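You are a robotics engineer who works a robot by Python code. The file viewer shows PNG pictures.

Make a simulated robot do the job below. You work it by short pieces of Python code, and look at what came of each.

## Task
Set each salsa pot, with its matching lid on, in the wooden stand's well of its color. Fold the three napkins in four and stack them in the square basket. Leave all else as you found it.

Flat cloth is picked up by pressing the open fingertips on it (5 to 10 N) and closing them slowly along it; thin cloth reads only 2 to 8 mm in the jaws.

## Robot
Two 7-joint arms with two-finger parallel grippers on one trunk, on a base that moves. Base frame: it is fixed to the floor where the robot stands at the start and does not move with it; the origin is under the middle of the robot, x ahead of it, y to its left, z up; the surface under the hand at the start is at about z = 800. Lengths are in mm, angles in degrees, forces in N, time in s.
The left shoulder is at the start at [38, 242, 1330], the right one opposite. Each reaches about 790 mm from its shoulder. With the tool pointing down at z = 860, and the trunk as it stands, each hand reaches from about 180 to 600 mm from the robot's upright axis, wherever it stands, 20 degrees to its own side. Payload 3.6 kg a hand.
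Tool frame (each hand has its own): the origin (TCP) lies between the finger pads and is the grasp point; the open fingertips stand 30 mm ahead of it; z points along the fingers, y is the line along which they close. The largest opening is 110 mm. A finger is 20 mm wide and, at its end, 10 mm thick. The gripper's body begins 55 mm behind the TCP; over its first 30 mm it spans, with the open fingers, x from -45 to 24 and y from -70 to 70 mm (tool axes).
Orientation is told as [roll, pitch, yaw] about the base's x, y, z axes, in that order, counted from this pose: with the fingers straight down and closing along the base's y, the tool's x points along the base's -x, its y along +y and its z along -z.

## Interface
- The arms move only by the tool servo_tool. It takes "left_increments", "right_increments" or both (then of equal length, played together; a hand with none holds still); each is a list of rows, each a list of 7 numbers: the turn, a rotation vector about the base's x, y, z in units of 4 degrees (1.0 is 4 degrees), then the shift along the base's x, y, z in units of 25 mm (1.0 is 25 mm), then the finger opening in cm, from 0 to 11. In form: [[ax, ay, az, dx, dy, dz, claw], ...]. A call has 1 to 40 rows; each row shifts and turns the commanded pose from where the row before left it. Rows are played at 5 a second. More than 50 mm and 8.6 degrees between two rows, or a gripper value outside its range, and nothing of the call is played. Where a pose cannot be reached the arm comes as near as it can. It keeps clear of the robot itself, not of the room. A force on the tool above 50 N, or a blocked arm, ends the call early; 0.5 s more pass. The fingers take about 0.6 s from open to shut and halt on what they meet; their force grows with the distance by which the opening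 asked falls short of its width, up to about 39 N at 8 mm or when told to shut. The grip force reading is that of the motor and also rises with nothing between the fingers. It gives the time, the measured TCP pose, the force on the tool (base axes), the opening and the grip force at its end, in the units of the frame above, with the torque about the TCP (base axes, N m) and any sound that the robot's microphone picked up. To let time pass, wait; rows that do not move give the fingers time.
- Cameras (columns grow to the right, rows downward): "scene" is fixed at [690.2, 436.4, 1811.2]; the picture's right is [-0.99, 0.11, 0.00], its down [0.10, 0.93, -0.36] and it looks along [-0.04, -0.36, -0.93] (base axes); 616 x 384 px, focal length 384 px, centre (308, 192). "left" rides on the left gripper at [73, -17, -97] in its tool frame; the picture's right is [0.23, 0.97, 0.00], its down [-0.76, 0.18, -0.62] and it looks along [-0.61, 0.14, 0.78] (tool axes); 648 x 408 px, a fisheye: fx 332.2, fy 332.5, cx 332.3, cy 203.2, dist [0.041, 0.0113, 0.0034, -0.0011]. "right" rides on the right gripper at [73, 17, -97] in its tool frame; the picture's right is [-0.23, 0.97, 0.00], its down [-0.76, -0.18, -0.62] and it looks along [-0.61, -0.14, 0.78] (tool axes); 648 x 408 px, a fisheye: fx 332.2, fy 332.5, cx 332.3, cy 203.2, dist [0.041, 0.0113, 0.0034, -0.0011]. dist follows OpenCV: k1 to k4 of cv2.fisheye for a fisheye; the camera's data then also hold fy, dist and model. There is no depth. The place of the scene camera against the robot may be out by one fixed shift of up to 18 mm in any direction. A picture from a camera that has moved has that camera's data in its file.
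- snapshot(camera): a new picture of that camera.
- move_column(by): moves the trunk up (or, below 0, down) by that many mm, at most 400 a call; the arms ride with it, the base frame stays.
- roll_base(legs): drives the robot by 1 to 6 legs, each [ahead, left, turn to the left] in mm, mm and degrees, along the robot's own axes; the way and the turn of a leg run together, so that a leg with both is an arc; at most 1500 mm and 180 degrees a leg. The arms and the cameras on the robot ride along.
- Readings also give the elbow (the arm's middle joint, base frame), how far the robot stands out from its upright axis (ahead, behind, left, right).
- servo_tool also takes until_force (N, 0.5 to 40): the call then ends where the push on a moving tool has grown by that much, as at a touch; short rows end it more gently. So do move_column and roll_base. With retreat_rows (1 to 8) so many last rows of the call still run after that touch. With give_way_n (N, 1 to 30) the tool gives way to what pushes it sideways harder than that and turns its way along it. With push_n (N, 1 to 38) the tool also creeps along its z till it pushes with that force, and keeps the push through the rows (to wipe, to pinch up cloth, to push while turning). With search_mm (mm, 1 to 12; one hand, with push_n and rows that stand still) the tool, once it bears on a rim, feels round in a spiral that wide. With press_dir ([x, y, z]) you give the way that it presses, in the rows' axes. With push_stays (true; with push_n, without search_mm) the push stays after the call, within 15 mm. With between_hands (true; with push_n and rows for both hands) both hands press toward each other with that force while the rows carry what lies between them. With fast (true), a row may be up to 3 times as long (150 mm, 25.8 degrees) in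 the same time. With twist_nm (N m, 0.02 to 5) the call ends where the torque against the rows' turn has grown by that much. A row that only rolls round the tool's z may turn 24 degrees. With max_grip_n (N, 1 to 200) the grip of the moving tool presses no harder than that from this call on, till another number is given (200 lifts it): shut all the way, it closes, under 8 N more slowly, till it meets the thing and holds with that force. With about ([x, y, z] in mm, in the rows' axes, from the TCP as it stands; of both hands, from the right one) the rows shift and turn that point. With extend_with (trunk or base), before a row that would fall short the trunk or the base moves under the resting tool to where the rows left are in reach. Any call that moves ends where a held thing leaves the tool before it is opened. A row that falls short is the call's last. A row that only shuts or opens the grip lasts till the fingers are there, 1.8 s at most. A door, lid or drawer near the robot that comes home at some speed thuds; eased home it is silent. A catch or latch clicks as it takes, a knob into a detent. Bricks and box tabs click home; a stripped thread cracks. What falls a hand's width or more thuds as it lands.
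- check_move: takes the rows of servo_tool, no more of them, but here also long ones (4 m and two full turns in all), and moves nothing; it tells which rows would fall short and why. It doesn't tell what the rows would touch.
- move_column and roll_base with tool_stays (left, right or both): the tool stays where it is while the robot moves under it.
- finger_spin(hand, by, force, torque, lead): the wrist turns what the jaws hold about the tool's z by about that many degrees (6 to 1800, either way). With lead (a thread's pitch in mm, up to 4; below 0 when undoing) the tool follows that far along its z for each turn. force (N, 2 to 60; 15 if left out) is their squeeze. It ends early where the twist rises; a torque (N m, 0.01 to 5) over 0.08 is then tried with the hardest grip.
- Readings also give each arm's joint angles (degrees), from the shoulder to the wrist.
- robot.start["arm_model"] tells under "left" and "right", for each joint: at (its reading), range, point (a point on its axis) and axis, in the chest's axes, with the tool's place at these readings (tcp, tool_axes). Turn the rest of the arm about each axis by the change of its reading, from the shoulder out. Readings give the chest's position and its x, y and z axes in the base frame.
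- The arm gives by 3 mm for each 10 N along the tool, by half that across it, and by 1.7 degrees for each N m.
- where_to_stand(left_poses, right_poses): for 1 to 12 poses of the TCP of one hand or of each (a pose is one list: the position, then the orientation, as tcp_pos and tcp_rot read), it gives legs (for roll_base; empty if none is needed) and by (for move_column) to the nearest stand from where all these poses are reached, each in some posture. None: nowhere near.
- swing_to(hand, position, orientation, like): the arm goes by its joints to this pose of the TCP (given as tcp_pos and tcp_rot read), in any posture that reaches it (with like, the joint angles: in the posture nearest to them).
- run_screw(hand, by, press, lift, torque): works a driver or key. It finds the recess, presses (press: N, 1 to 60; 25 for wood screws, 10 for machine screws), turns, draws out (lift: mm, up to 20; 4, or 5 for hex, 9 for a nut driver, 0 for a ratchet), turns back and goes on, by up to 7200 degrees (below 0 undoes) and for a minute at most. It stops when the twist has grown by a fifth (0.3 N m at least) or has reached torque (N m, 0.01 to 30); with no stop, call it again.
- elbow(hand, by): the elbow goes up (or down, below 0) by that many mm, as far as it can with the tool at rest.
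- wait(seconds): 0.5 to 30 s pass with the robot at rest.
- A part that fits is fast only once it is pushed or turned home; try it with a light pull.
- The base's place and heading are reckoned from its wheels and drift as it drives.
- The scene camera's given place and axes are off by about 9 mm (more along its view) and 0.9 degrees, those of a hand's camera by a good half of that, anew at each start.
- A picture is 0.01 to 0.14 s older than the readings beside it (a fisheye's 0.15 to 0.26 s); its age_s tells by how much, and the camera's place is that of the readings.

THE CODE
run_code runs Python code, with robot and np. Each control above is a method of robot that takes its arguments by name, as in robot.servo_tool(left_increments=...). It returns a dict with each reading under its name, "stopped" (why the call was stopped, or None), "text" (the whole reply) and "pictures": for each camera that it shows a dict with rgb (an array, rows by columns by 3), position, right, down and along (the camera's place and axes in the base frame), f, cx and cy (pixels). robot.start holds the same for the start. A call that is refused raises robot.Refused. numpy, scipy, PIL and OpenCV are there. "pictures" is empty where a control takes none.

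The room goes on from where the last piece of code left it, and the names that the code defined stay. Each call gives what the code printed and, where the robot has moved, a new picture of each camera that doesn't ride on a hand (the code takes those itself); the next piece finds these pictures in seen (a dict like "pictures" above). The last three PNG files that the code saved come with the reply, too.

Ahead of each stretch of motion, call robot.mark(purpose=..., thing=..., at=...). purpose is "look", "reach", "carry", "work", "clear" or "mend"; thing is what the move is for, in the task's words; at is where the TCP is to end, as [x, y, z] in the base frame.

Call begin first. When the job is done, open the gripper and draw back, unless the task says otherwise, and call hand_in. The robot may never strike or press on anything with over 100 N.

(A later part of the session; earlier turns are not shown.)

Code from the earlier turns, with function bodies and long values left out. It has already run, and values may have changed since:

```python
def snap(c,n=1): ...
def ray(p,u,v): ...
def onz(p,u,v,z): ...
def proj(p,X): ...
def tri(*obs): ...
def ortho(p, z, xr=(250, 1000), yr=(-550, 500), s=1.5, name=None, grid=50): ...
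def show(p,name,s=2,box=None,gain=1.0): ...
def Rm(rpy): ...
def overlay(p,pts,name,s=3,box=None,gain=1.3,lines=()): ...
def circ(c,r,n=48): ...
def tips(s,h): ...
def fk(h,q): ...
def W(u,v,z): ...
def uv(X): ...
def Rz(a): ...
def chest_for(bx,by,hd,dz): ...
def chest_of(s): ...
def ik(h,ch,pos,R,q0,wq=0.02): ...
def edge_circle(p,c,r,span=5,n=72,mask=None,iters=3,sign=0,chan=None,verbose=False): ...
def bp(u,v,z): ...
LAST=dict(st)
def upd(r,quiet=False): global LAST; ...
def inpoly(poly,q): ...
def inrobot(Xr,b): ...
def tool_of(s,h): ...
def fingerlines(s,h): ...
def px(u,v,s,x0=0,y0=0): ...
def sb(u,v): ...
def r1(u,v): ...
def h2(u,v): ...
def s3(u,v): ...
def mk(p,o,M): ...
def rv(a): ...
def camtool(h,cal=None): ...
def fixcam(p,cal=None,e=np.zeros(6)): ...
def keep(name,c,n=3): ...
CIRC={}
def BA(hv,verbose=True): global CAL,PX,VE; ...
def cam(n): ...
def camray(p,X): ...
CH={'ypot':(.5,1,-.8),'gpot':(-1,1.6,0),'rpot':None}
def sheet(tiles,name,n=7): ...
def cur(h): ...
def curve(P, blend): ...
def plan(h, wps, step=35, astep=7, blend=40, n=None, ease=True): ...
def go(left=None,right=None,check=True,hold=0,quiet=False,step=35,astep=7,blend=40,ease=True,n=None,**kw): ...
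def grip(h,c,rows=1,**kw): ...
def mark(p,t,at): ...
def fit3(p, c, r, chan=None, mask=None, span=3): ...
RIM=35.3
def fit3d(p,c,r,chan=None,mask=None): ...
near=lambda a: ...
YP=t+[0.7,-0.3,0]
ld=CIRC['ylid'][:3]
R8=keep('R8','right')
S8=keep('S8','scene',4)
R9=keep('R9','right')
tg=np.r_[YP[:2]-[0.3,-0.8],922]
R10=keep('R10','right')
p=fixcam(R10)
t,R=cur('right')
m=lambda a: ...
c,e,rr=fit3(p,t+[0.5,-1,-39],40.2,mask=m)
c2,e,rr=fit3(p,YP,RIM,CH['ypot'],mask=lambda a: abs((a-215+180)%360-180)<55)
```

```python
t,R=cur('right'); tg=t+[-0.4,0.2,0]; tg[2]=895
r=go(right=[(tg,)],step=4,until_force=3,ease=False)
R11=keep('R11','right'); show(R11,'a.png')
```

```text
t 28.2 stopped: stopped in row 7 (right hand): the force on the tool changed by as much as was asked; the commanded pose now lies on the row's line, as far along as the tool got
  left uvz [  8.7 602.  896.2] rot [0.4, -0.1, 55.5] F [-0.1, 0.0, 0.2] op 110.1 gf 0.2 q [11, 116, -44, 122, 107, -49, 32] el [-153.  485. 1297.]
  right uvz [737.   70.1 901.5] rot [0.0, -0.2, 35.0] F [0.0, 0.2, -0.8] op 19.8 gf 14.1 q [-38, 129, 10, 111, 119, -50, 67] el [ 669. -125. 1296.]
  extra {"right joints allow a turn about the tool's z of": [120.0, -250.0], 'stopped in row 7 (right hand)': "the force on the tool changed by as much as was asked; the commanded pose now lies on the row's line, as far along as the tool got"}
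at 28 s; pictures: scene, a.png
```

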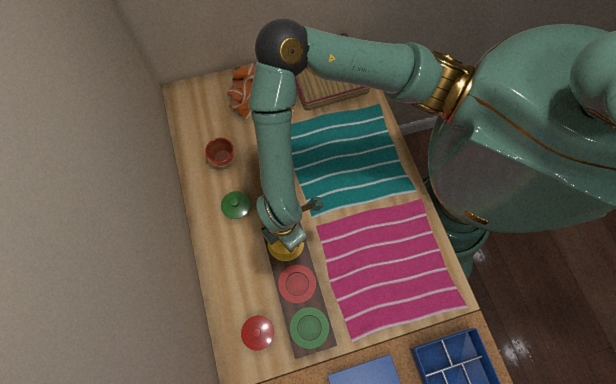

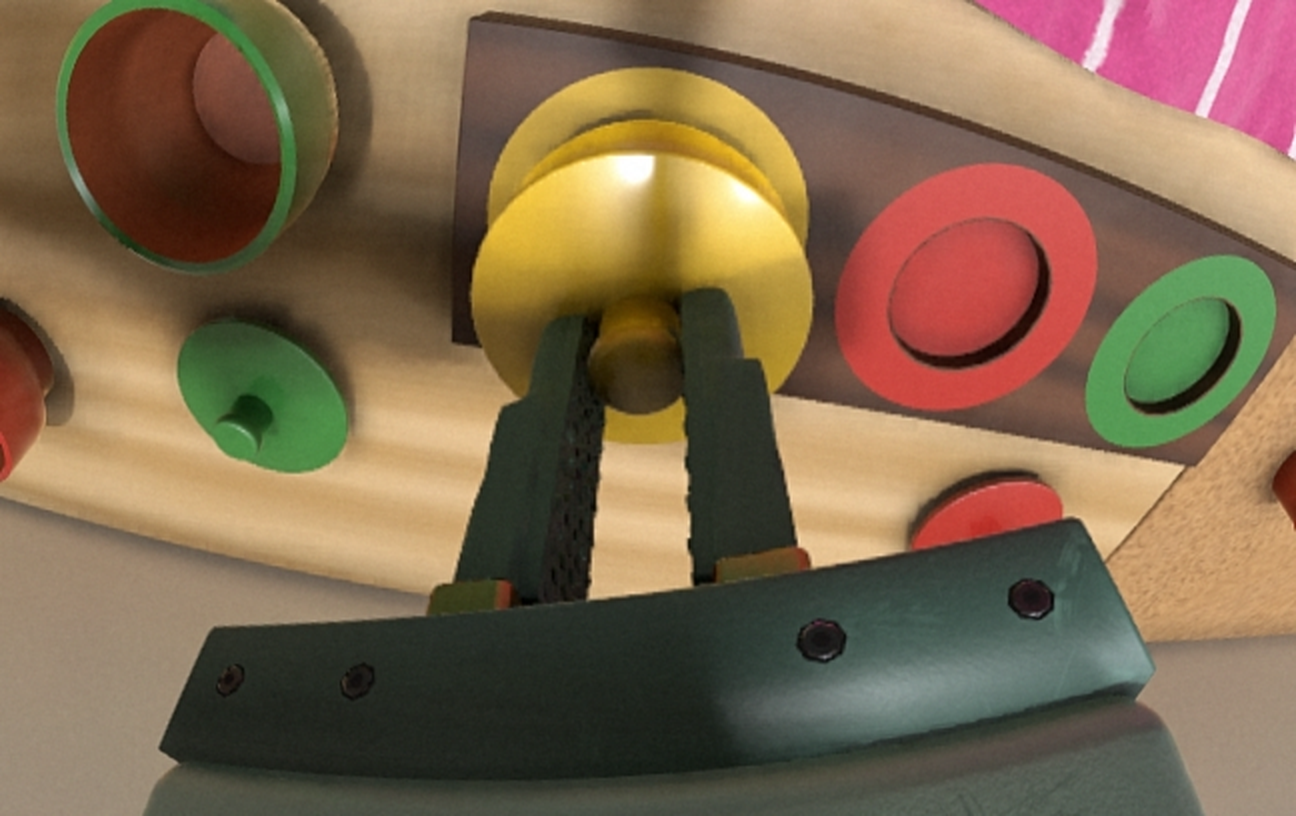

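```python
t,R=cur('right')
mark('clear','yellow lid',t+[0,0,45])
r=grip('right',4.0)
c=CIRC['rpot'][:3]; tg=np.r_[c[:2],905]
mark('reach','red salsa pot',np.r_[c[:2],849])
r=go(right=[(t+[0,0,50],None,4.5),(np.r_[tg[:2],950],None,10.5),(tg,None,10.5)],step=38,blend=40)
R12=keep('R12','right'); show(R12,'a.png'); S12=keep('S12','scene',6); show(S12,'b.png',s=6,box=(200,170,400,350),gain=1.3)
p=fixcam(R12); t,R=cur('right')
for chan,r0 in((None,39),((0,1,0.3),39),((1,0,0),35.3)):
    cc,rr,e,pts=edge_circle(p,c+[0,0,2],r0,span=3,chan=chan); print(uv(cc),cc-t,rr,e)
```

```text
t 28.9 stopped: None
  left uvz [  8.8 602.1 896.2] rot [0.4, -0.1, 55.4] F [0.2, 0.1, 0.1] op 110.1 gf 0.0 q [11, 116, -44, 122, 107, -49, 32] el [-153.  485. 1298.]
  right uvz [737.4  70.5 901. ] rot [0.0, -0.1, 35.0] F [0.1, 0.1, 0.2] op 40.0 gf 0.1 q [-38, 129, 10, 111, 119, -50, 67] el [ 670. -124. 1296.]
  extra {'left_mean force': [0.02, 0.13, 0.17], 'right_mean force': [0.06, 0.2, -0.04], "right joints allow a turn about the tool's z of": [120.0, -250.0]}
t 31.6 stopped: None
  left uvz [  8.9 601.9 896.3] rot [0.4, -0.1, 55.4] F [0.1, 0.1, 0.2] op 110.1 gf 0.0 q [11, 116, -45, 122, 107, -49, 32] el [-153.  485. 1298.]
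  right uvz [ 846.9 -227.4  904.7] rot [-0.2, -0.1, 35.1] F [0.0, 0.1, 0.0] op 105.0 gf 0.1 q [19, 106, -50, 81, 134, -65, 12] el [ 605. -283. 1246.]
  extra {"right joints allow a turn about the tool's z of": [180.0, -190.0]}
[ 846.7 -223.7  846.1] [ -0.8   3.6 -58.6] 38.95075655379697 0.09709803341818457
[ 846.8 -223.9  846.1] [ -0.7   3.5 -58.6] 39.035756658894705 0.1401514643225923
[ 846.9 -223.6  846.1] [ -0.7   3.7 -58.6] 34.89776377307928 0.09920921791174564
at 32 s; pictures: scene, a.png, b.png
```

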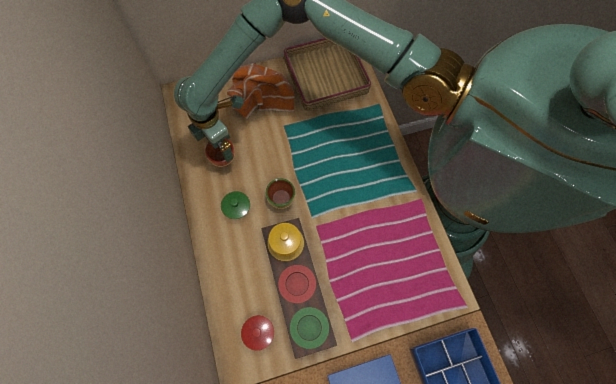

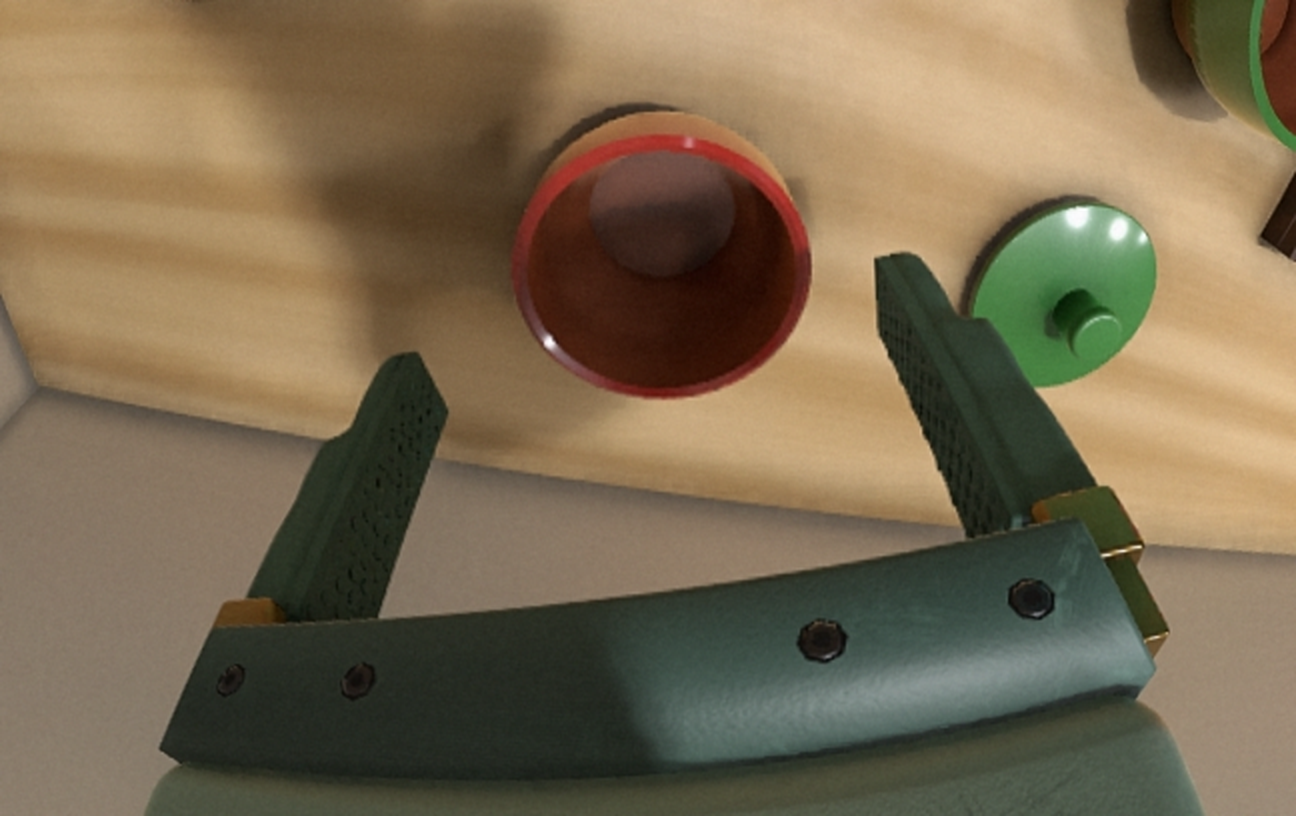

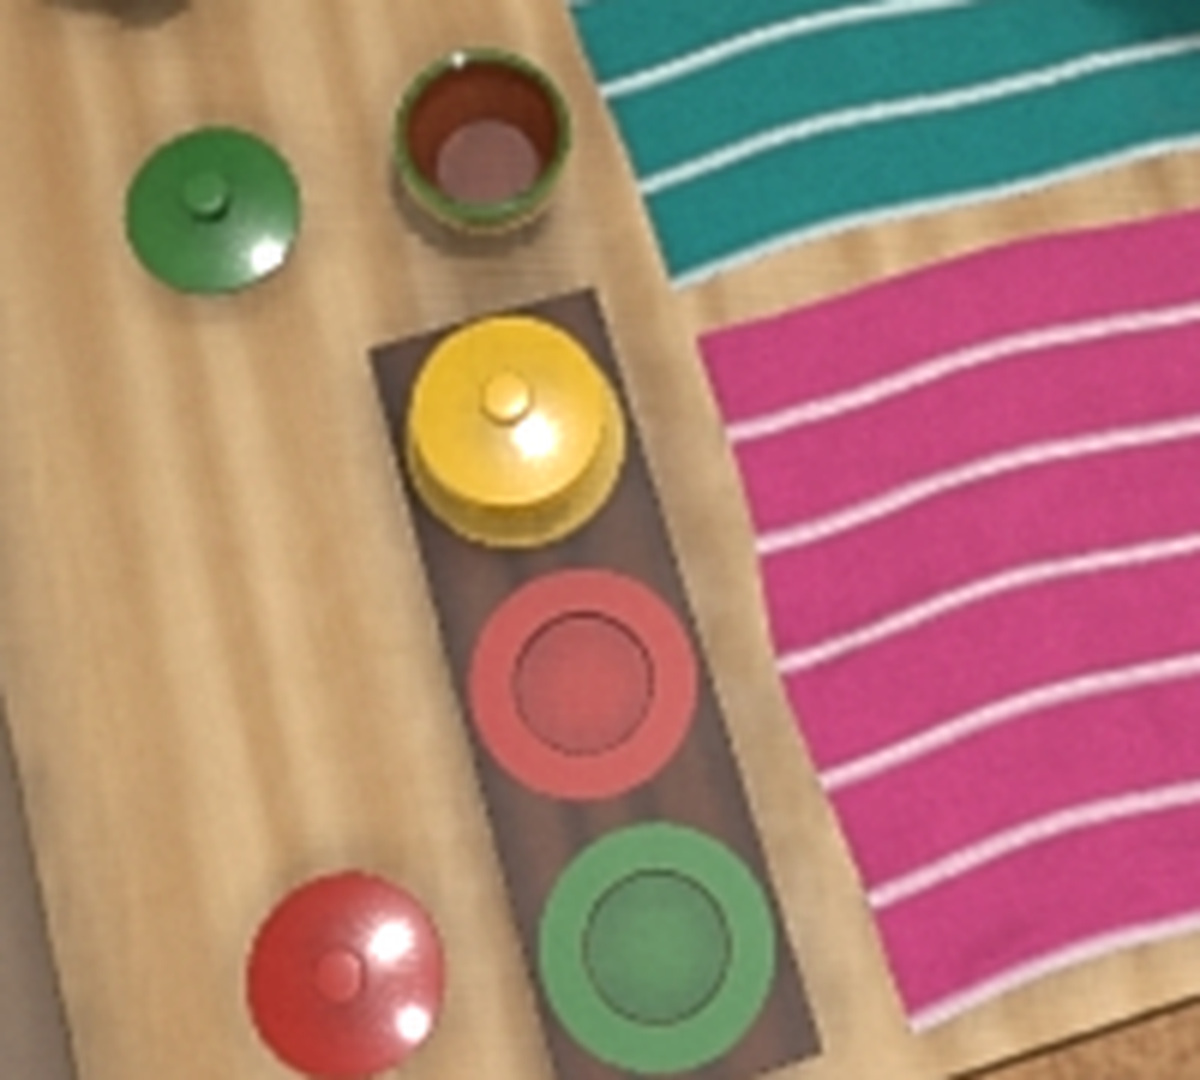

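```python
tg=np.r_[W(846.8,-223.8,0)[:2],848]
r=go(right=[(tg+[0,0,35],),(tg,None,10.0)],step=22)
r=grip('right',0.0,max_grip_n=20)
R13=keep('R13','right'); p=fixcam(R13); t,R=cur('right'); c,tl,e=fit3d(p,t+[0,0,0],RIM-.3,(1,0,0)); print('held',c-t,tl,e); off=c-t
if 72<r['right_opening']<82 and abs(off).max()<5:
    tg=np.r_[W(736.5,179.5,0)[:2]-off[:2],881-off[2]]
    mark('carry','red salsa pot',tg-[0,0,22])
    r=go(right=[(np.r_[t[:2],975],),(np.r_[tg[:2],975],),(tg,)],step=35,blend=55)
    R14=keep('R14','right'); show(R14,'a.png'); p=fixcam(R14); t,R=cur('right')
    c,tl,e=fit3d(p,t+off,RIM-.3,(1,0,0)); print('held',c-t,tl,e)
    print('well',fit3(p,CIRC['rwell'][:3]+[0,0,2.5],47.6,mask=near,span=4)[0]-t, edge_circle(p,CIRC['rwell'][:3]+[0,0,2.5],47.6,span=4,mask=near)[:3],t)
```

```text
t 32.8 stopped: None
  left uvz [  8.8 601.9 896.3] rot [0.4, -0.1, 55.4] F [0.0, 0.5, 0.1] op 110.1 gf 0.0 q [11, 116, -44, 122, 107, -49, 32] el [-153.  485. 1298.]
  right uvz [ 846.  -223.9  848.1] rot [-0.1, -0.1, 35.0] F [0.4, 0.2, 0.3] op 101.1 gf 0.1 q [17, 98, -50, 77, 128, -62, 13] el [ 616. -281. 1205.]
  extra {"right joints allow a turn about the tool's z of": [180.0, -180.0]}
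t 34.2 stopped: None
  left uvz [  8.7 602.  896.2] rot [0.4, -0.1, 55.5] F [0.2, 0.3, 0.3] op 110.1 gf 0.0 q [11, 116, -44, 122, 107, -49, 32] el [-153.  485. 1298.]
  right uvz [ 846.9 -223.5  847.8] rot [-0.2, 0.0, 35.0] F [-0.3, 0.3, 0.4] op 76.8 gf 17.4 q [17, 98, -50, 77, 127, -62, 13] el [ 616. -280. 1203.]
  extra {'left_mean force': [0.14, 0.36, 0.19], 'right_mean force': [0.15, 0.02, 0.18], "right joints allow a turn about the tool's z of": [180.0, -180.0]}
held [-2.8 -1.5  5.7] [ 1.4 -0.2] 0.25676634790441
at 34 s; pictures: scene
```

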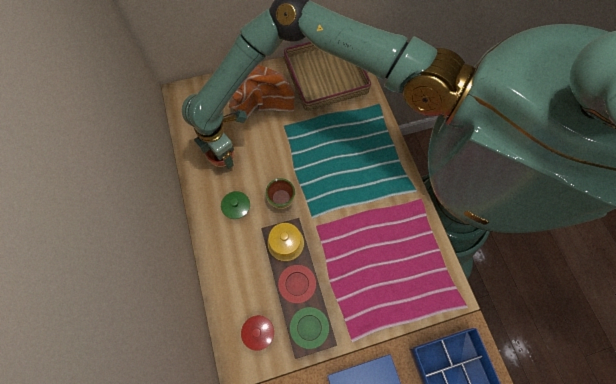

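```python
p=fixcam(R13); t,R=cur('right')
overlay(p,[],'a.png',s=4,box=(180,60,470,300),gain=1.8,lines=[circ(t+[0.5,0,0],35.3),circ(t+[0.5,0,0],39)])
for dz in(-2,0,2):
    print(edge_circle(p,t+[0,0,dz],35.3,span=2,chan=(1,0,0))[:3],t)
```

```text
(array([874.6, -68.7, 845.8]), np.float64(35.59245200528953), np.float64(0.17104696776111794)) [873.2 -68.5 847.8]
(array([873.5, -69.6, 847.8]), np.float64(35.21847924600588), np.float64(0.38282152214423704)) [873.2 -68.5 847.8]
(array([873.1, -68.6, 849.8]), np.float64(35.99242455466553), np.float64(0.33322233464981466)) [873.2 -68.5 847.8]
at 34 s; pictures: a.png
```

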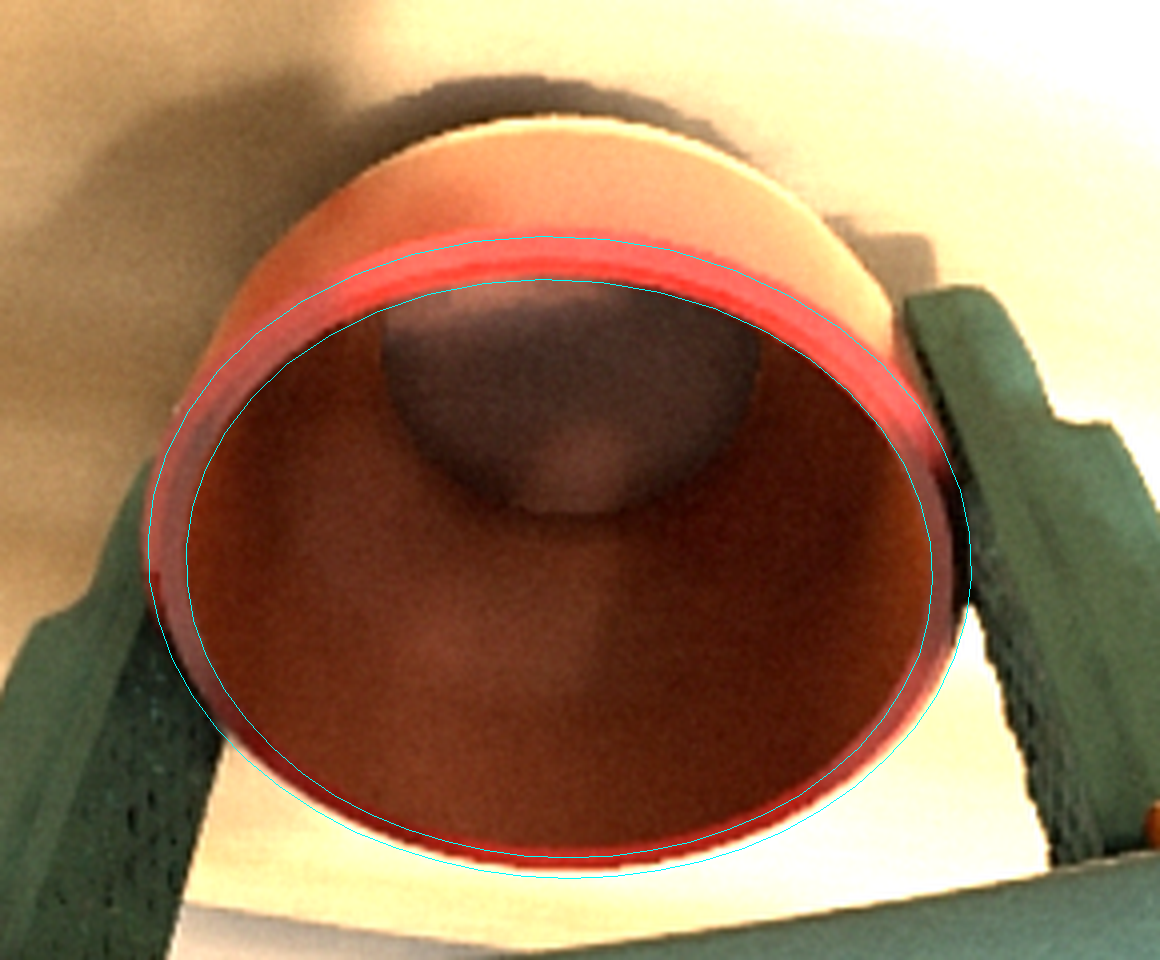

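```python
off=np.array([0.5,-0.8,-0.7]); t,R=cur('right')
tg=np.r_[W(736.5,179.5,0)[:2]-off[:2],881-off[2]]
mark('carry','red salsa pot',tg-[0,0,22])
r=go(right=[(np.r_[t[:2],975],),(np.r_[tg[:2],975],),(tg,)],step=35,blend=55)
R14=keep('R14','right'); p=fixcam(R14); t,R=cur('right')
wc,e,rr=fit3(p,CIRC['rwell'][:3]+[0,0,2.5],47.6,mask=near,span=4); print('well',wc-t,e,rr,wc)
overlay(p,[],'a.png',s=3,box=(120,20,560,320),gain=1.4,lines=[circ(t+off,35.3),circ(wc,47.6)])
```

```text
t 38.5 stopped: None
  left uvz [  8.8 602.2 896.2] rot [0.4, -0.1, 55.4] F [-0.2, 0.1, 0.2] op 110.1 gf 0.1 q [11, 116, -44, 122, 107, -49, 32] el [-153.  485. 1298.]
  right uvz [735.2 181.3 882.3] rot [-0.2, -0.1, 34.9] F [0.1, 0.0, -0.6] op 76.8 gf 16.8 q [-57, 140, 32, 96, 124, -56, 75] el [ 685.  -35. 1258.]
  extra {"right joints allow a turn about the tool's z of": [100.0, -250.0]}
well [  1.1  -3.1 -67.6] 0.09576590376280336 47.57780055071177 [692.  306.7 814.7]
at 38 s; pictures: scene, a.png
```

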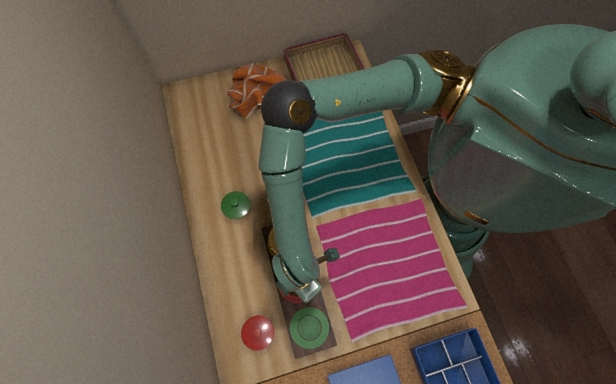

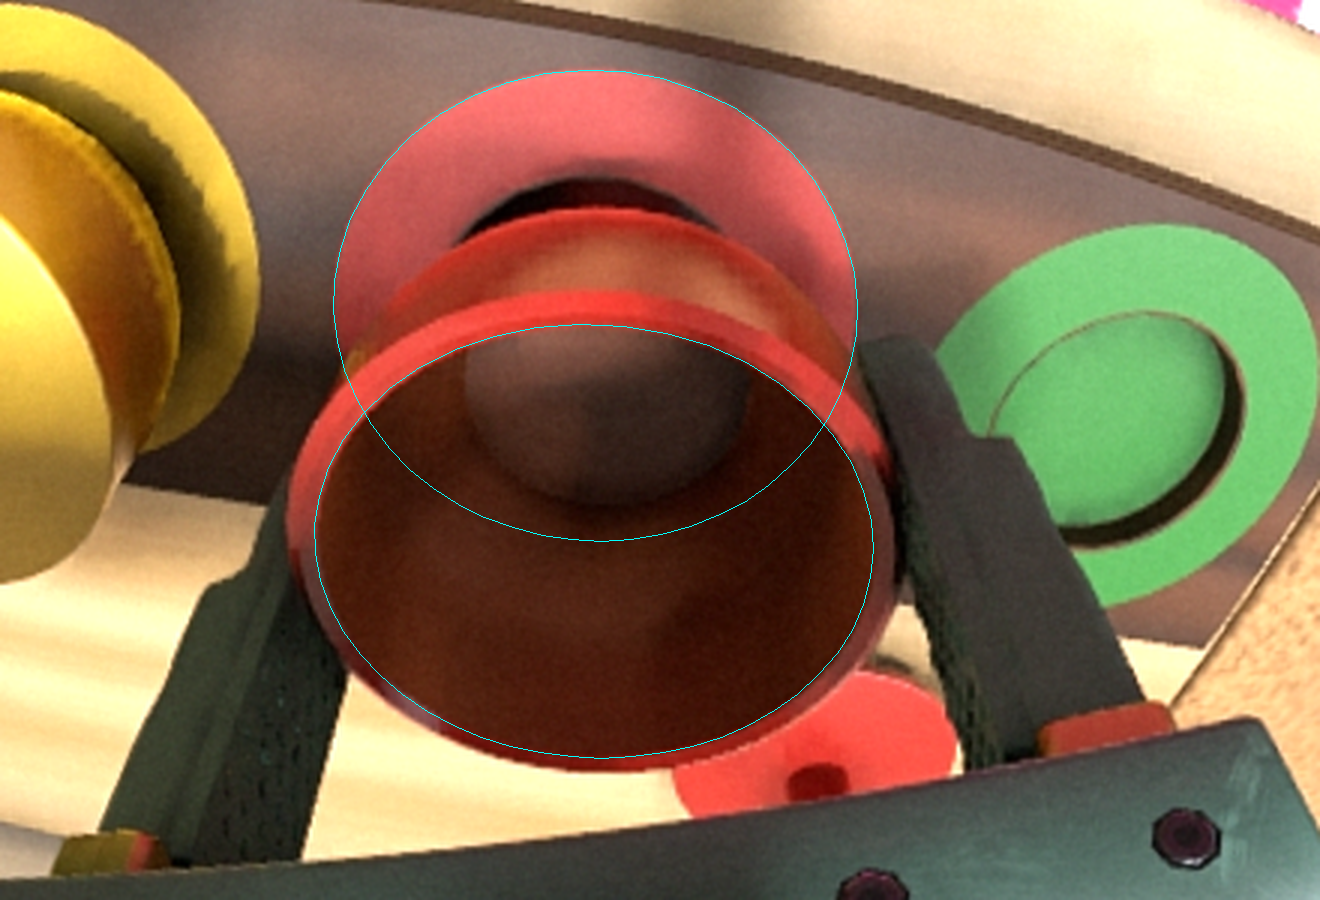

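```python
t,R=cur('right'); tg=t+[0.6,-2.2,0]; tg[2]=854
r=go(right=[(np.r_[tg[:2],874],),(tg,)],step=4,blend=3,until_force=3,ease=False)
t,R=cur('right'); RP=t+off; print(RP)
if r['stopped'] and 856<RP[2]<862:
    mark('clear','red salsa pot',t+[0,0,65])
    r=grip('right',9.2)
    Rl=Rz(42)@Rm([0,-13,0]); ax=Rl[:,2]; print(ax)
    ld=CIRC['rlid'][:3]+[1,-4,2]; tip=np.r_[ld[:2],817]; tg=tip-ax*30-ax*40
    mark('reach','red lid',tip-ax*30)
    r=go(right=[(t+[0,0,65],None,9.2),(tg-ax*40,Rl,5),(tg,None,4.0)],step=35,blend=35)
    R15=keep('R15','right'); p=fixcam(R15); t,R=cur('right')
    c,e,rr=fit3(p,ld,40.2,span=5); print('lid',c,c-ld,e,rr)
    overlay(p,[],'a.png',s=2,gain=1.2,lines=[circ(c,40.2)])
```

```text
t 40.6 stopped: stopped in row 8 (right hand): the force on the tool changed by as much as was asked; the commanded pose now lies on the row's line, as far along as the tool got
  left uvz [  8.7 602.  896.1] rot [0.4, -0.1, 55.5] F [-0.3, 0.4, -0.1] op 110.1 gf 0.1 q [11, 116, -44, 122, 107, -49, 32] el [-153.  485. 1298.]
  right uvz [735.4 178.2 860.1] rot [-0.2, -0.1, 34.9] F [0.0, -0.3, -0.9] op 76.8 gf 17.1 q [-60, 141, 31, 95, 122, -53, 74] el [ 688.  -30. 1246.]
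  extra {"right joints allow a turn about the tool's z of": [100.0, -250.0], 'stopped in row 8 (right hand)': "the force on the tool changed by as much as was asked; the commanded pose now lies on the row's line, as far along as the tool got"}
[692.2 306.  859.4]
t 41.2 stopped: None
  left uvz [  8.8 602.1 896.2] rot [0.4, -0.1, 55.4] F [0.0, 0.4, 0.0] op 110.1 gf 0.2 q [11, 116, -44, 122, 107, -49, 32] el [-153.  485. 1298.]
  right uvz [735.8 178.6 859.6] rot [-0.2, -0.1, 34.9] F [0.1, -0.2, 0.0] op 91.8 gf 0.1 q [-60, 141, 32, 95, 122, -53, 74] el [ 687.  -29. 1245.]
  extra {'left_mean force': [-0.06, 0.38, 0.0], 'right_mean force': [0.15, -0.14, -0.33], "right joints allow a turn about the tool's z of": [100.0, -250.0]}
[ 0.2  0.2 -1. ]
Traceback (most recent call last):
  File "code27", line 11, in <module>
    r=go(right=[(t+[0,0,65],None,9.2),(tg-ax*40,Rl,5),(tg,None,4.0)],step=35,blend=35)
  File "code15", line 41, in go
    if 'every row is in reach' not in c or 'fall short' in c: raise Exception('check: '+c)
                                                              ^^^^^^^^^^^^^^^^^^^^^^^^^^^^
Exception: check: right hand would fall short: row 8 (row 8: joint 1, 2 at its end (1 is at the shoulder); short by 12.0 mm and 0.0 degrees; another posture of the arm reaches the last pose; with extend_with the robot looks for a place from which the rows are in reach)
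at 41 s; pictures: scene
```

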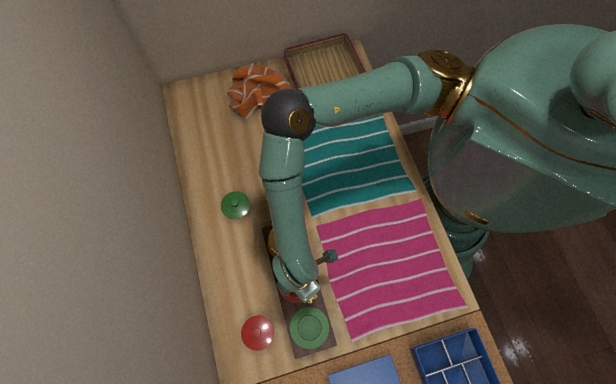

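```python
def jpath(h,ch,qa,qb,n=11):
    c,C=ch; out=[]
    for s in np.linspace(0,1,n):
        p,R,pts=fk(h,np.array(qa)*(1-s)+np.array(qb)*s); out.append(np.r_[uv(C@p+c),np.degrees(np.arccos(-(C@R)[2,2])),uv(C@pts[3]+c)])
    return np.array(out)
ch=chest_of(LAST); qn=np.array(LAST['right_joint angles']); t,R=cur('right')
qa=qn
for X in(W(736,178,950),W(728,60,960),W(717,-60,960)):
    qa,e,el=ik('right',ch,X,Rm([0,0,35]),qa); print(uv(X),qa,e,uv(el))
qup=ik('right',ch,W(736,178,950),Rm([0,0,35]),qn)[0]
for q0 in([40,85,-55,110,100,-75,75],[45,75,-50,110,90,-90,85]):
    qb,e,el=ik('right',ch,W(717,-60,940),Rm([0,0,35]),q0); print('tgt',qb,e,uv(el))
    print(jpath('right',ch,qup,qb,7).round()); print(jpath('right',ch,qa,qb,5).round())
for k,X,Rr in(('gwell',W(735,290,860),Rm([0,0,35])),('rlid',W(855,260,846),Rz(42)@Rm([0,-13,0])),('glid',W(842,-71,846),Rm([0,0,35])),('gpot',W(717,-60,848),Rm([0,0,35]))):
    print(k,*ik('right',ch,X,Rr,[60,50,-70,80,100,-90,70]))
```

```text
[736. 178. 950.] [-47.  138.   31.5  99.4 131.3 -64.8  74.8] 0.002384661514107397 [ 675.   -59.3 1294.2]
[728.  60. 960.] [-26.9 117.5  16.1 115.7 121.8 -71.5  75.1] 0.008034099270459632 [ 655.7 -185.6 1285.1]
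[717. -60. 960.] [  8.2 123.3 -31.2 123.9 121.4 -55.8  53.3] 0.015742154539066227 [ 593.1 -242.6 1337.3]
tgt [ 43.4 103.9 -52.9 123.3 113.7 -82.   67.4] 0.003245828964973003 [ 591.5 -300.1 1232. ]
code28:5: RuntimeWarning: invalid value encountered in arccos
  p,R,pts=fk(h,np.array(qa)*(1-s)+np.array(qb)*s); out.append(np.r_[uv(C@p+c),np.degrees(np.arccos(-(C@R)[2,2])),uv(C@pts[3]+c)])
[[ 736.  178.  950.   nan  675.  -59. 1294.]
 [ 782.   98.  986.    7.  658. -115. 1325.]
 [ 799.   23. 1007.   11.  636. -171. 1335.]
 [ 793.  -36. 1007.   10.  615. -222. 1327.]
 [ 773.  -70.  990.    8.  599. -262. 1303.]
 [ 746.  -76.  964.    4.  591. -289. 1269.]
 [ 717.  -60.  940.   nan  591. -300. 1232.]]
[[ 717.  -60.  960.   nan  593. -243. 1337.]
 [ 716.  -70.  957.    0.  587. -268. 1314.]
 [ 715.  -74.  951.    1.  584. -286. 1288.]
 [ 715.  -70.  945.    1.  586. -297. 1259.]
 [ 717.  -60.  940.   nan  591. -300. 1232.]]
tgt [ 48.2 103.1 -56.7 123.3 113.8 -83.9  68.1] 0.006990549766876619 [ 590.6 -302.3 1225.3]
[[ 736.  178.  950.   nan  675.  -59. 1294.]
 [ 784.   95.  989.    8.  657. -117. 1326.]
 [ 801.   16. 1011.   11.  634. -176. 1337.]
 [ 795.  -44. 1010.   11.  612. -228. 1326.]
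 [ 773.  -77.  991.    8.  595. -268. 1300.]
 [ 746.  -80.  964.    4.  588. -294. 1263.]
 [ 717.  -60.  940.   nan  591. -302. 1225.]]
[[ 717.  -60.  960.   nan  593. -243. 1337.]
 [ 716.  -72.  957.    0.  585. -271. 1313.]
 [ 715.  -76.  952.    1.  582. -290. 1284.]
 [ 715.  -72.  945.    1.  584. -301. 1254.]
 [ 717.  -60.  940.   nan  591. -302. 1225.]]
gwell [  75.9   32.8  -74.8   72.   103.9 -104.4   90.5] 0.00506834824344215 [ 657.   128.9 1077.8]
rlid [ 73.7  35.8 -69.8  58.   88.1 -86.3  59.8] 0.007815911928280855 [ 663.3  111.7 1073.8]
glid [ 56.2  83.  -68.8  85.7 109.8 -81.3  46.1] 0.006285106588074879 [ 674.  -130.3 1142.4]
gpot [ 55.6  94.6 -77.6 117.5  97.8 -72.3  66.8] 0.009156922137915718 [ 652.1 -174.1 1181.1]
at 41 s; pictures: none, as the robot has not moved
```

```python
t,R=cur('right')
mark('clear','red salsa pot',t+[0,0,85])
r=go(right=[(t+[0,0,85],None,9.6)],step=35)
qb,e,el=ik('right',chest_of(LAST),W(717,-61,925),Rm([0,0,35]),[62,90,-70,120,100,-85,70]); print(qb,e,uv(el))
print(jpath('right',chest_of(LAST),LAST['right_joint angles'],qb,7).round())
mark('reach','green salsa pot',W(717,-61,849))
r=upd(robot.swing_to(hand='right',position=W(717,-61,925).tolist(),orientation=[0,0,35],like=qb.tolist()))
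R16=keep('R16','right'); p=fixcam(R16); t,R=cur('right')
c,e,rr=fit3(p,CIRC['gpot'][:3],RIM,CH['gpot'],span=4); print('gpot',uv(c),c-t,e,rr)
overlay(p,[],'a.png',s=2,gain=1.2,lines=[circ(c,RIM)])
```

```text
t 42.5 stopped: None
  left uvz [  8.9 602.1 896. ] rot [0.4, -0.1, 55.4] F [0.0, 0.2, 0.2] op 110.1 gf 0.2 q [11, 116, -44, 122, 107, -49, 32] el [-153.  485. 1297.]
  right uvz [735.8 178.6 945. ] rot [-0.2, -0.1, 34.9] F [0.0, -0.2, -0.1] op 95.0 gf 0.1 q [-47, 139, 31, 99, 131, -64, 75] el [ 675.  -55. 1294.]
  extra {"right joints allow a turn about the tool's z of": [100.0, -260.0]}
[ 61.9 100.9 -70.8 122.8 111.  -85.6  68.9] 0.0017169198054520728 [ 590.8 -305.3 1205.4]
[[ 736.  179.  945.    0.  675.  -56. 1294.]
 [ 794.   83.  993.    9.  653. -121. 1331.]
 [ 812.   -7. 1017.   13.  626. -187. 1341.]
 [ 801.  -73. 1011.   12.  601. -244. 1324.]
 [ 775. -101.  983.    8.  585. -285. 1289.]
 [ 745.  -94.  950.    3.  582. -305. 1246.]
 [ 717.  -61.  925.   nan  591. -305. 1205.]]
t 45.9 stopped: None
  left uvz [  8.6 601.9 896.3] rot [0.4, -0.1, 55.4] F [-0.1, 0.2, -0.1] op 110.1 gf 0.0 q [11, 116, -44, 121, 107, -50, 32] el [-153.  486. 1297.]
  right uvz [717.  -61.  924.5] rot [0.3, 0.1, 35.1] F [0.0, 0.1, 0.3] op 95.0 gf 0.1 q [58, 101, -68, 122, 111, -84, 68] el [ 591. -305. 1210.]
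gpot [714.9 -58.7 845.6] [ -2.5   1.8 -78.9] 0.1018027688735259 35.45398278680049
at 46 s; pictures: scene, a.png
```

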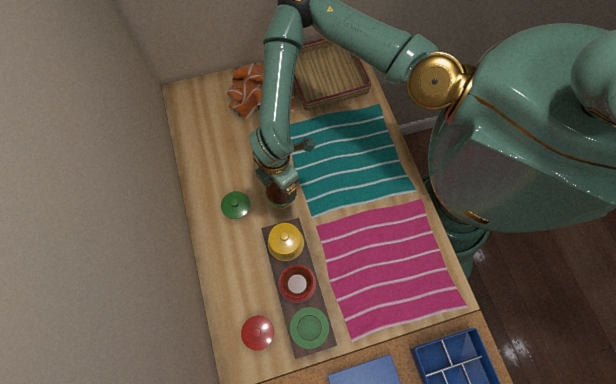

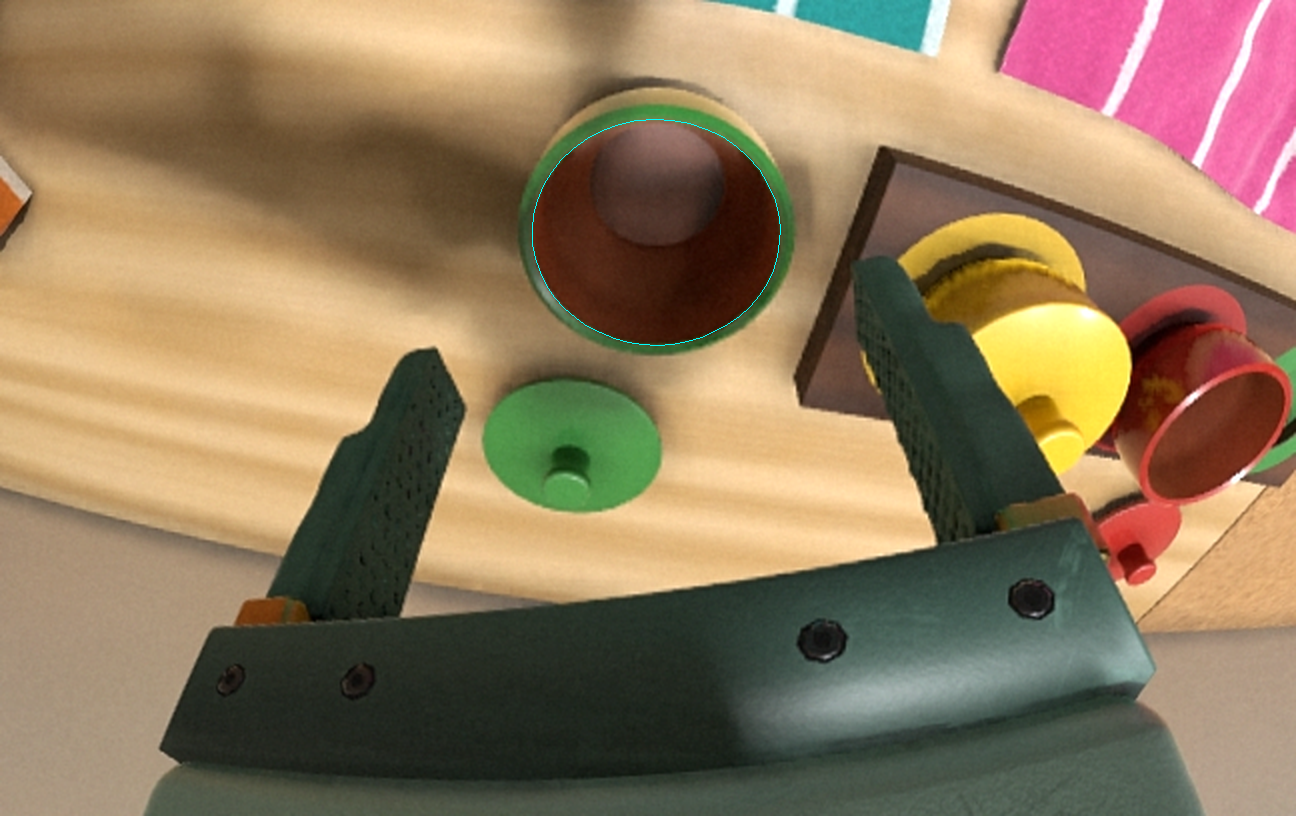

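```python
tg=np.r_[c[:2],848]
r=go(right=[(tg+[0,0,45],None,10),(tg,None,10.0)],step=24)
r=grip('right',0.0,max_grip_n=20)
R17=keep('R17','right'); p=fixcam(R17); t,R=cur('right'); c,tl,e=fit3d(p,t+[0,0,0],RIM,CH['gpot']); print('held',c-t,tl,e); off=c-t
tg=np.r_[W(735,288,0)[:2]-off[:2],881-off[2]]
wps=[(np.r_[t[:2],965],),(np.r_[tg[:2],965],),(tg,)]
for ex in([],[(W(855,260,900),Rl),(W(855,260,846),Rl)]):
    print(robot.check_move(right_increments=plan('right',wps+ex,step=35,blend=45).tolist())['text'])
```

```text
t 47.3 stopped: None
  left uvz [  8.8 602.  896.3] rot [0.4, -0.1, 55.4] F [0.1, 0.2, -0.2] op 110.1 gf 0.0 q [11, 116, -44, 121, 107, -50, 32] el [-153.  486. 1298.]
  right uvz [714.9 -58.7 847.7] rot [-0.1, -0.1, 35.1] F [0.2, -0.1, 0.1] op 99.8 gf 0.0 q [52, 94, -74, 118, 97, -72, 67] el [ 612. -287. 1183.]
  extra {"right joints allow a turn about the tool's z of": [100.0, -240.0]}
t 48.9 stopped: None
  left uvz [  8.7 602.  896.2] rot [0.4, -0.1, 55.4] F [0.1, 0.2, -0.2] op 110.1 gf 0.1 q [11, 116, -44, 121, 107, -50, 32] el [-152.  486. 1297.]
  right uvz [715.1 -58.7 848.2] rot [-0.3, 0.0, 35.1] F [0.2, -0.2, 1.1] op 76.5 gf 18.6 q [52, 94, -74, 118, 97, -72, 68] el [ 612. -287. 1183.]
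  extra {'left_mean force': [0.06, 0.27, -0.13], 'right_mean force': [0.18, -0.13, 0.55], "right joints allow a turn about the tool's z of": [100.0, -240.0]}
held [ 0.8 -0.2 -1.2] [0.5 0.2] 0.03371002904810538
every row is in reach
every row is in reach
at 49 s; pictures: scene
```

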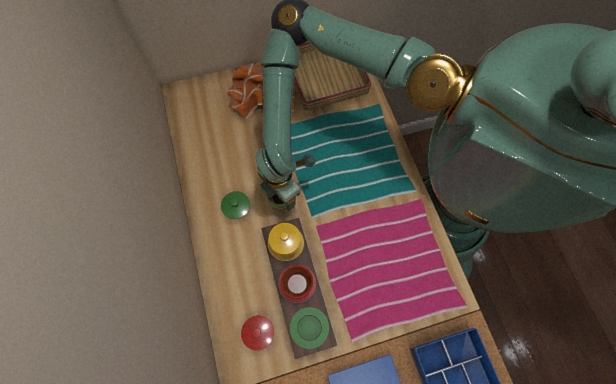

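```python
mark('carry','green salsa pot',tg-[0,0,22])
r=go(right=wps,step=35,blend=45)
R18=keep('R18','right'); p=fixcam(R18); t,R=cur('right')
c,tl,e=fit3d(p,t+off,RIM,CH['gpot']); off=c-t; print('held',off,tl,e)
wc,e,rr=fit3(p,CIRC['gwell'][:3]+[0,0,2.5],47.6,mask=near,span=5); print('well',wc-t,e,rr,wc)
overlay(p,[],'a.png',s=3,box=(120,20,560,320),gain=1.4,lines=[circ(t+off,35.3),circ(wc,47.6)])
```

```text
t 52.7 stopped: None
  left uvz [  8.8 602.2 896.2] rot [0.4, -0.1, 55.4] F [0.2, 0.3, -0.3] op 110.1 gf 0.0 q [11, 116, -44, 122, 107, -49, 32] el [-153.  485. 1298.]
  right uvz [734.1 288.7 881.8] rot [0.0, -0.2, 35.3] F [-0.2, 0.1, -0.9] op 76.5 gf 18.5 q [71, 32, -62, 75, 103, -117, 95] el [ 662.    8. 1059.]
  extra {"right joints allow a turn about the tool's z of": [80.0, -270.0]}
held [ 0.7 -0.2 -1.1] [ 0.5 -0.2] 0.04248211555605508
well [  0.2  -2.1 -66.9] 0.09263569325007381 47.716849499490564 [670.9 413.2 814.9]
at 53 s; pictures: scene, a.png
```

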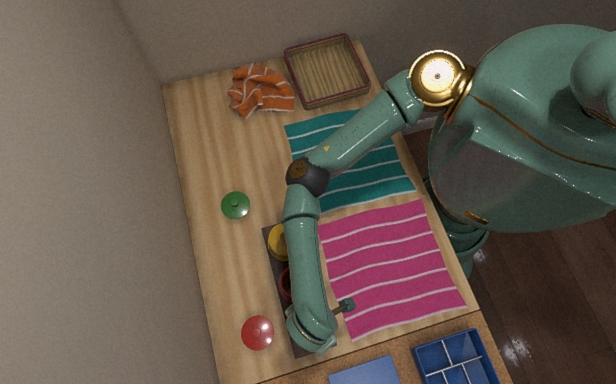

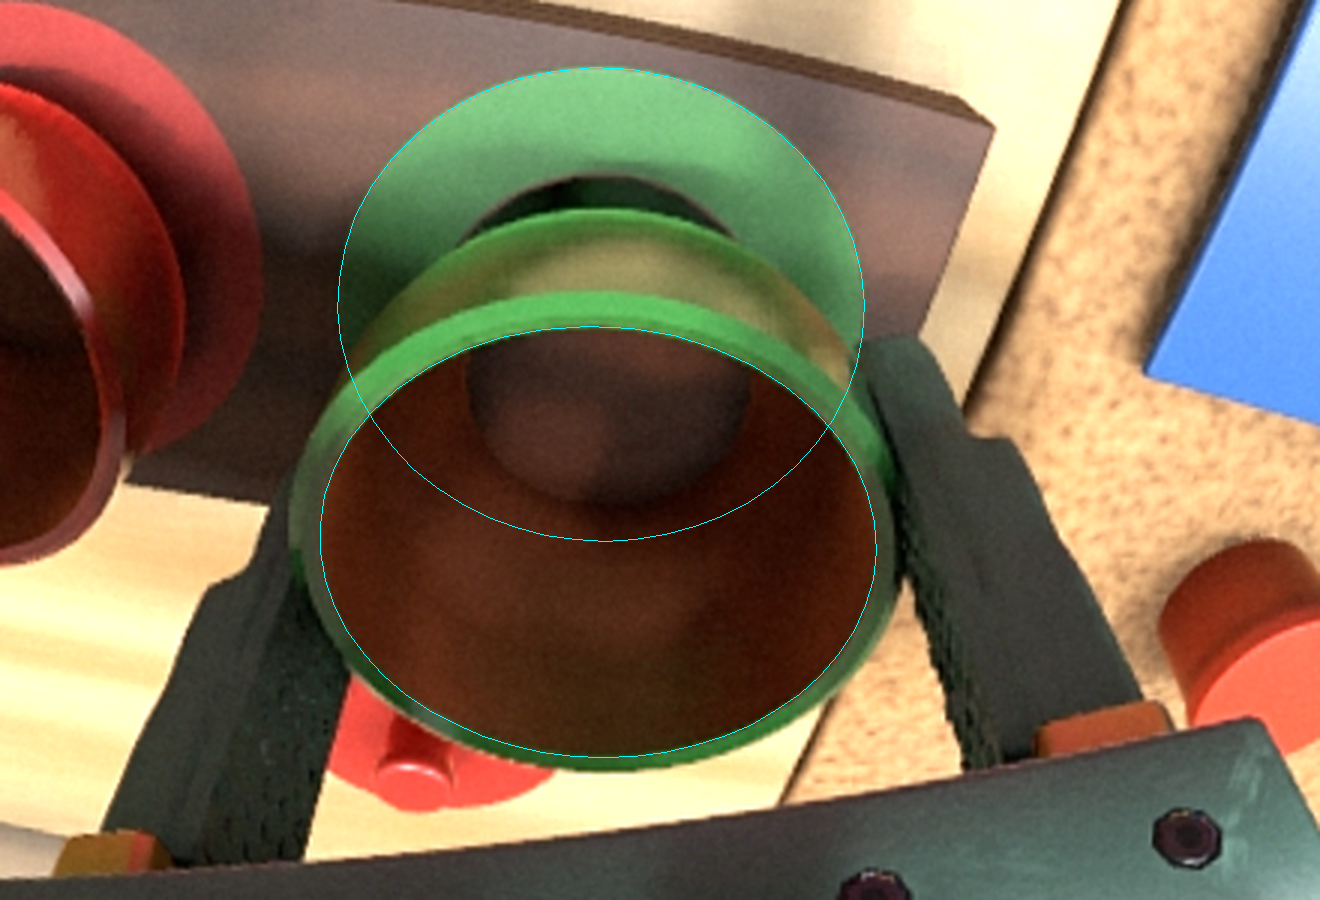

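```python
t,R=cur('right'); tg=t+[-0.4,-1.7,0]; tg[2]=855
r=go(right=[(np.r_[tg[:2],874],),(tg,)],step=4,blend=3,until_force=3,ease=False)
t,R=cur('right'); GP=t+off; print(GP)
if r['stopped'] and 856<GP[2]<862:
    mark('clear','green salsa pot',t+[0,0,65])
    r=grip('right',9.2)
    Rl=Rz(42)@Rm([0,-13,0]); ax=Rl[:,2]
    ld=CIRC['rlid'][:3]+[0,-3,2]; tip=np.r_[ld[:2],818]; tg=tip-ax*30-ax*40
    mark('reach','red lid',tip-ax*30)
    r=go(right=[(t+[0,0,65],None,9.2),(tg-ax*40,Rl,5),(tg,None,4.0)],step=35,blend=35)
    R19=keep('R19','right'); p=fixcam(R19); t,R=cur('right')
    c,e,rr=fit3(p,ld,40.2,span=5); print('lid',c,c-ld,e,rr)
    overlay(p,[],'a.png',s=2,gain=1.2,lines=[circ(c,40.2)])
```

```text
t 54.7 stopped: stopped in row 7 (right hand): the force on the tool changed by as much as was asked; the commanded pose now lies on the row's line, as far along as the tool got
  left uvz [  8.7 602.  896.1] rot [0.4, -0.1, 55.4] F [-0.2, 0.4, -0.4] op 110.1 gf 0.1 q [11, 116, -44, 122, 107, -49, 32] el [-153.  485. 1298.]
  right uvz [733.7 287.  860.3] rot [0.0, -0.2, 35.3] F [-0.1, 0.0, -1.0] op 76.5 gf 18.9 q [68, 31, -61, 73, 99, -114, 93] el [ 658.    7. 1049.]
  extra {"right joints allow a turn about the tool's z of": [80.0, -260.0], 'stopped in row 7 (right hand)': "the force on the tool changed by as much as was asked; the commanded pose now lies on the row's line, as far along as the tool got"}
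[671.3 413.4 859.2]
t 55.2 stopped: None
  left uvz [  8.8 602.1 896.2] rot [0.4, -0.1, 55.4] F [0.2, 0.4, -0.2] op 110.1 gf 0.1 q [11, 116, -44, 122, 107, -49, 32] el [-153.  485. 1298.]
  right uvz [733.7 286.5 859.8] rot [0.0, -0.1, 35.3] F [-0.1, 0.0, 0.0] op 92.5 gf 0.0 q [68, 31, -61, 73, 99, -114, 93] el [ 658.    6. 1049.]
  extra {'left_mean force': [0.06, 0.29, -0.18], 'right_mean force': [-0.17, 0.02, -0.26], "right joints allow a turn about the tool's z of": [80.0, -260.0]}
t 57.1 stopped: None
  left uvz [  8.8 602.  896.3] rot [0.4, -0.1, 55.4] F [0.1, 0.1, -0.1] op 110.1 gf 0.2 q [11, 116, -44, 122, 107, -49, 32] el [-153.  485. 1298.]
  right uvz [846.4 255.8 886.3] rot [-0.2, -12.8, 41.8] F [0.3, 0.0, 0.1] op 57.3 gf 0.1 q [69, 36, -55, 66, 86, -101, 66] el [ 670.  -19. 1063.]
  extra {"right joints allow a turn about the tool's z of": [100.0, -230.0]}
lid [797.5 412.6 804.7] [-0.4 -0.6  1.8] 0.28271017689361244 40.67620801140854
at 58 s; pictures: scene, a.png
```

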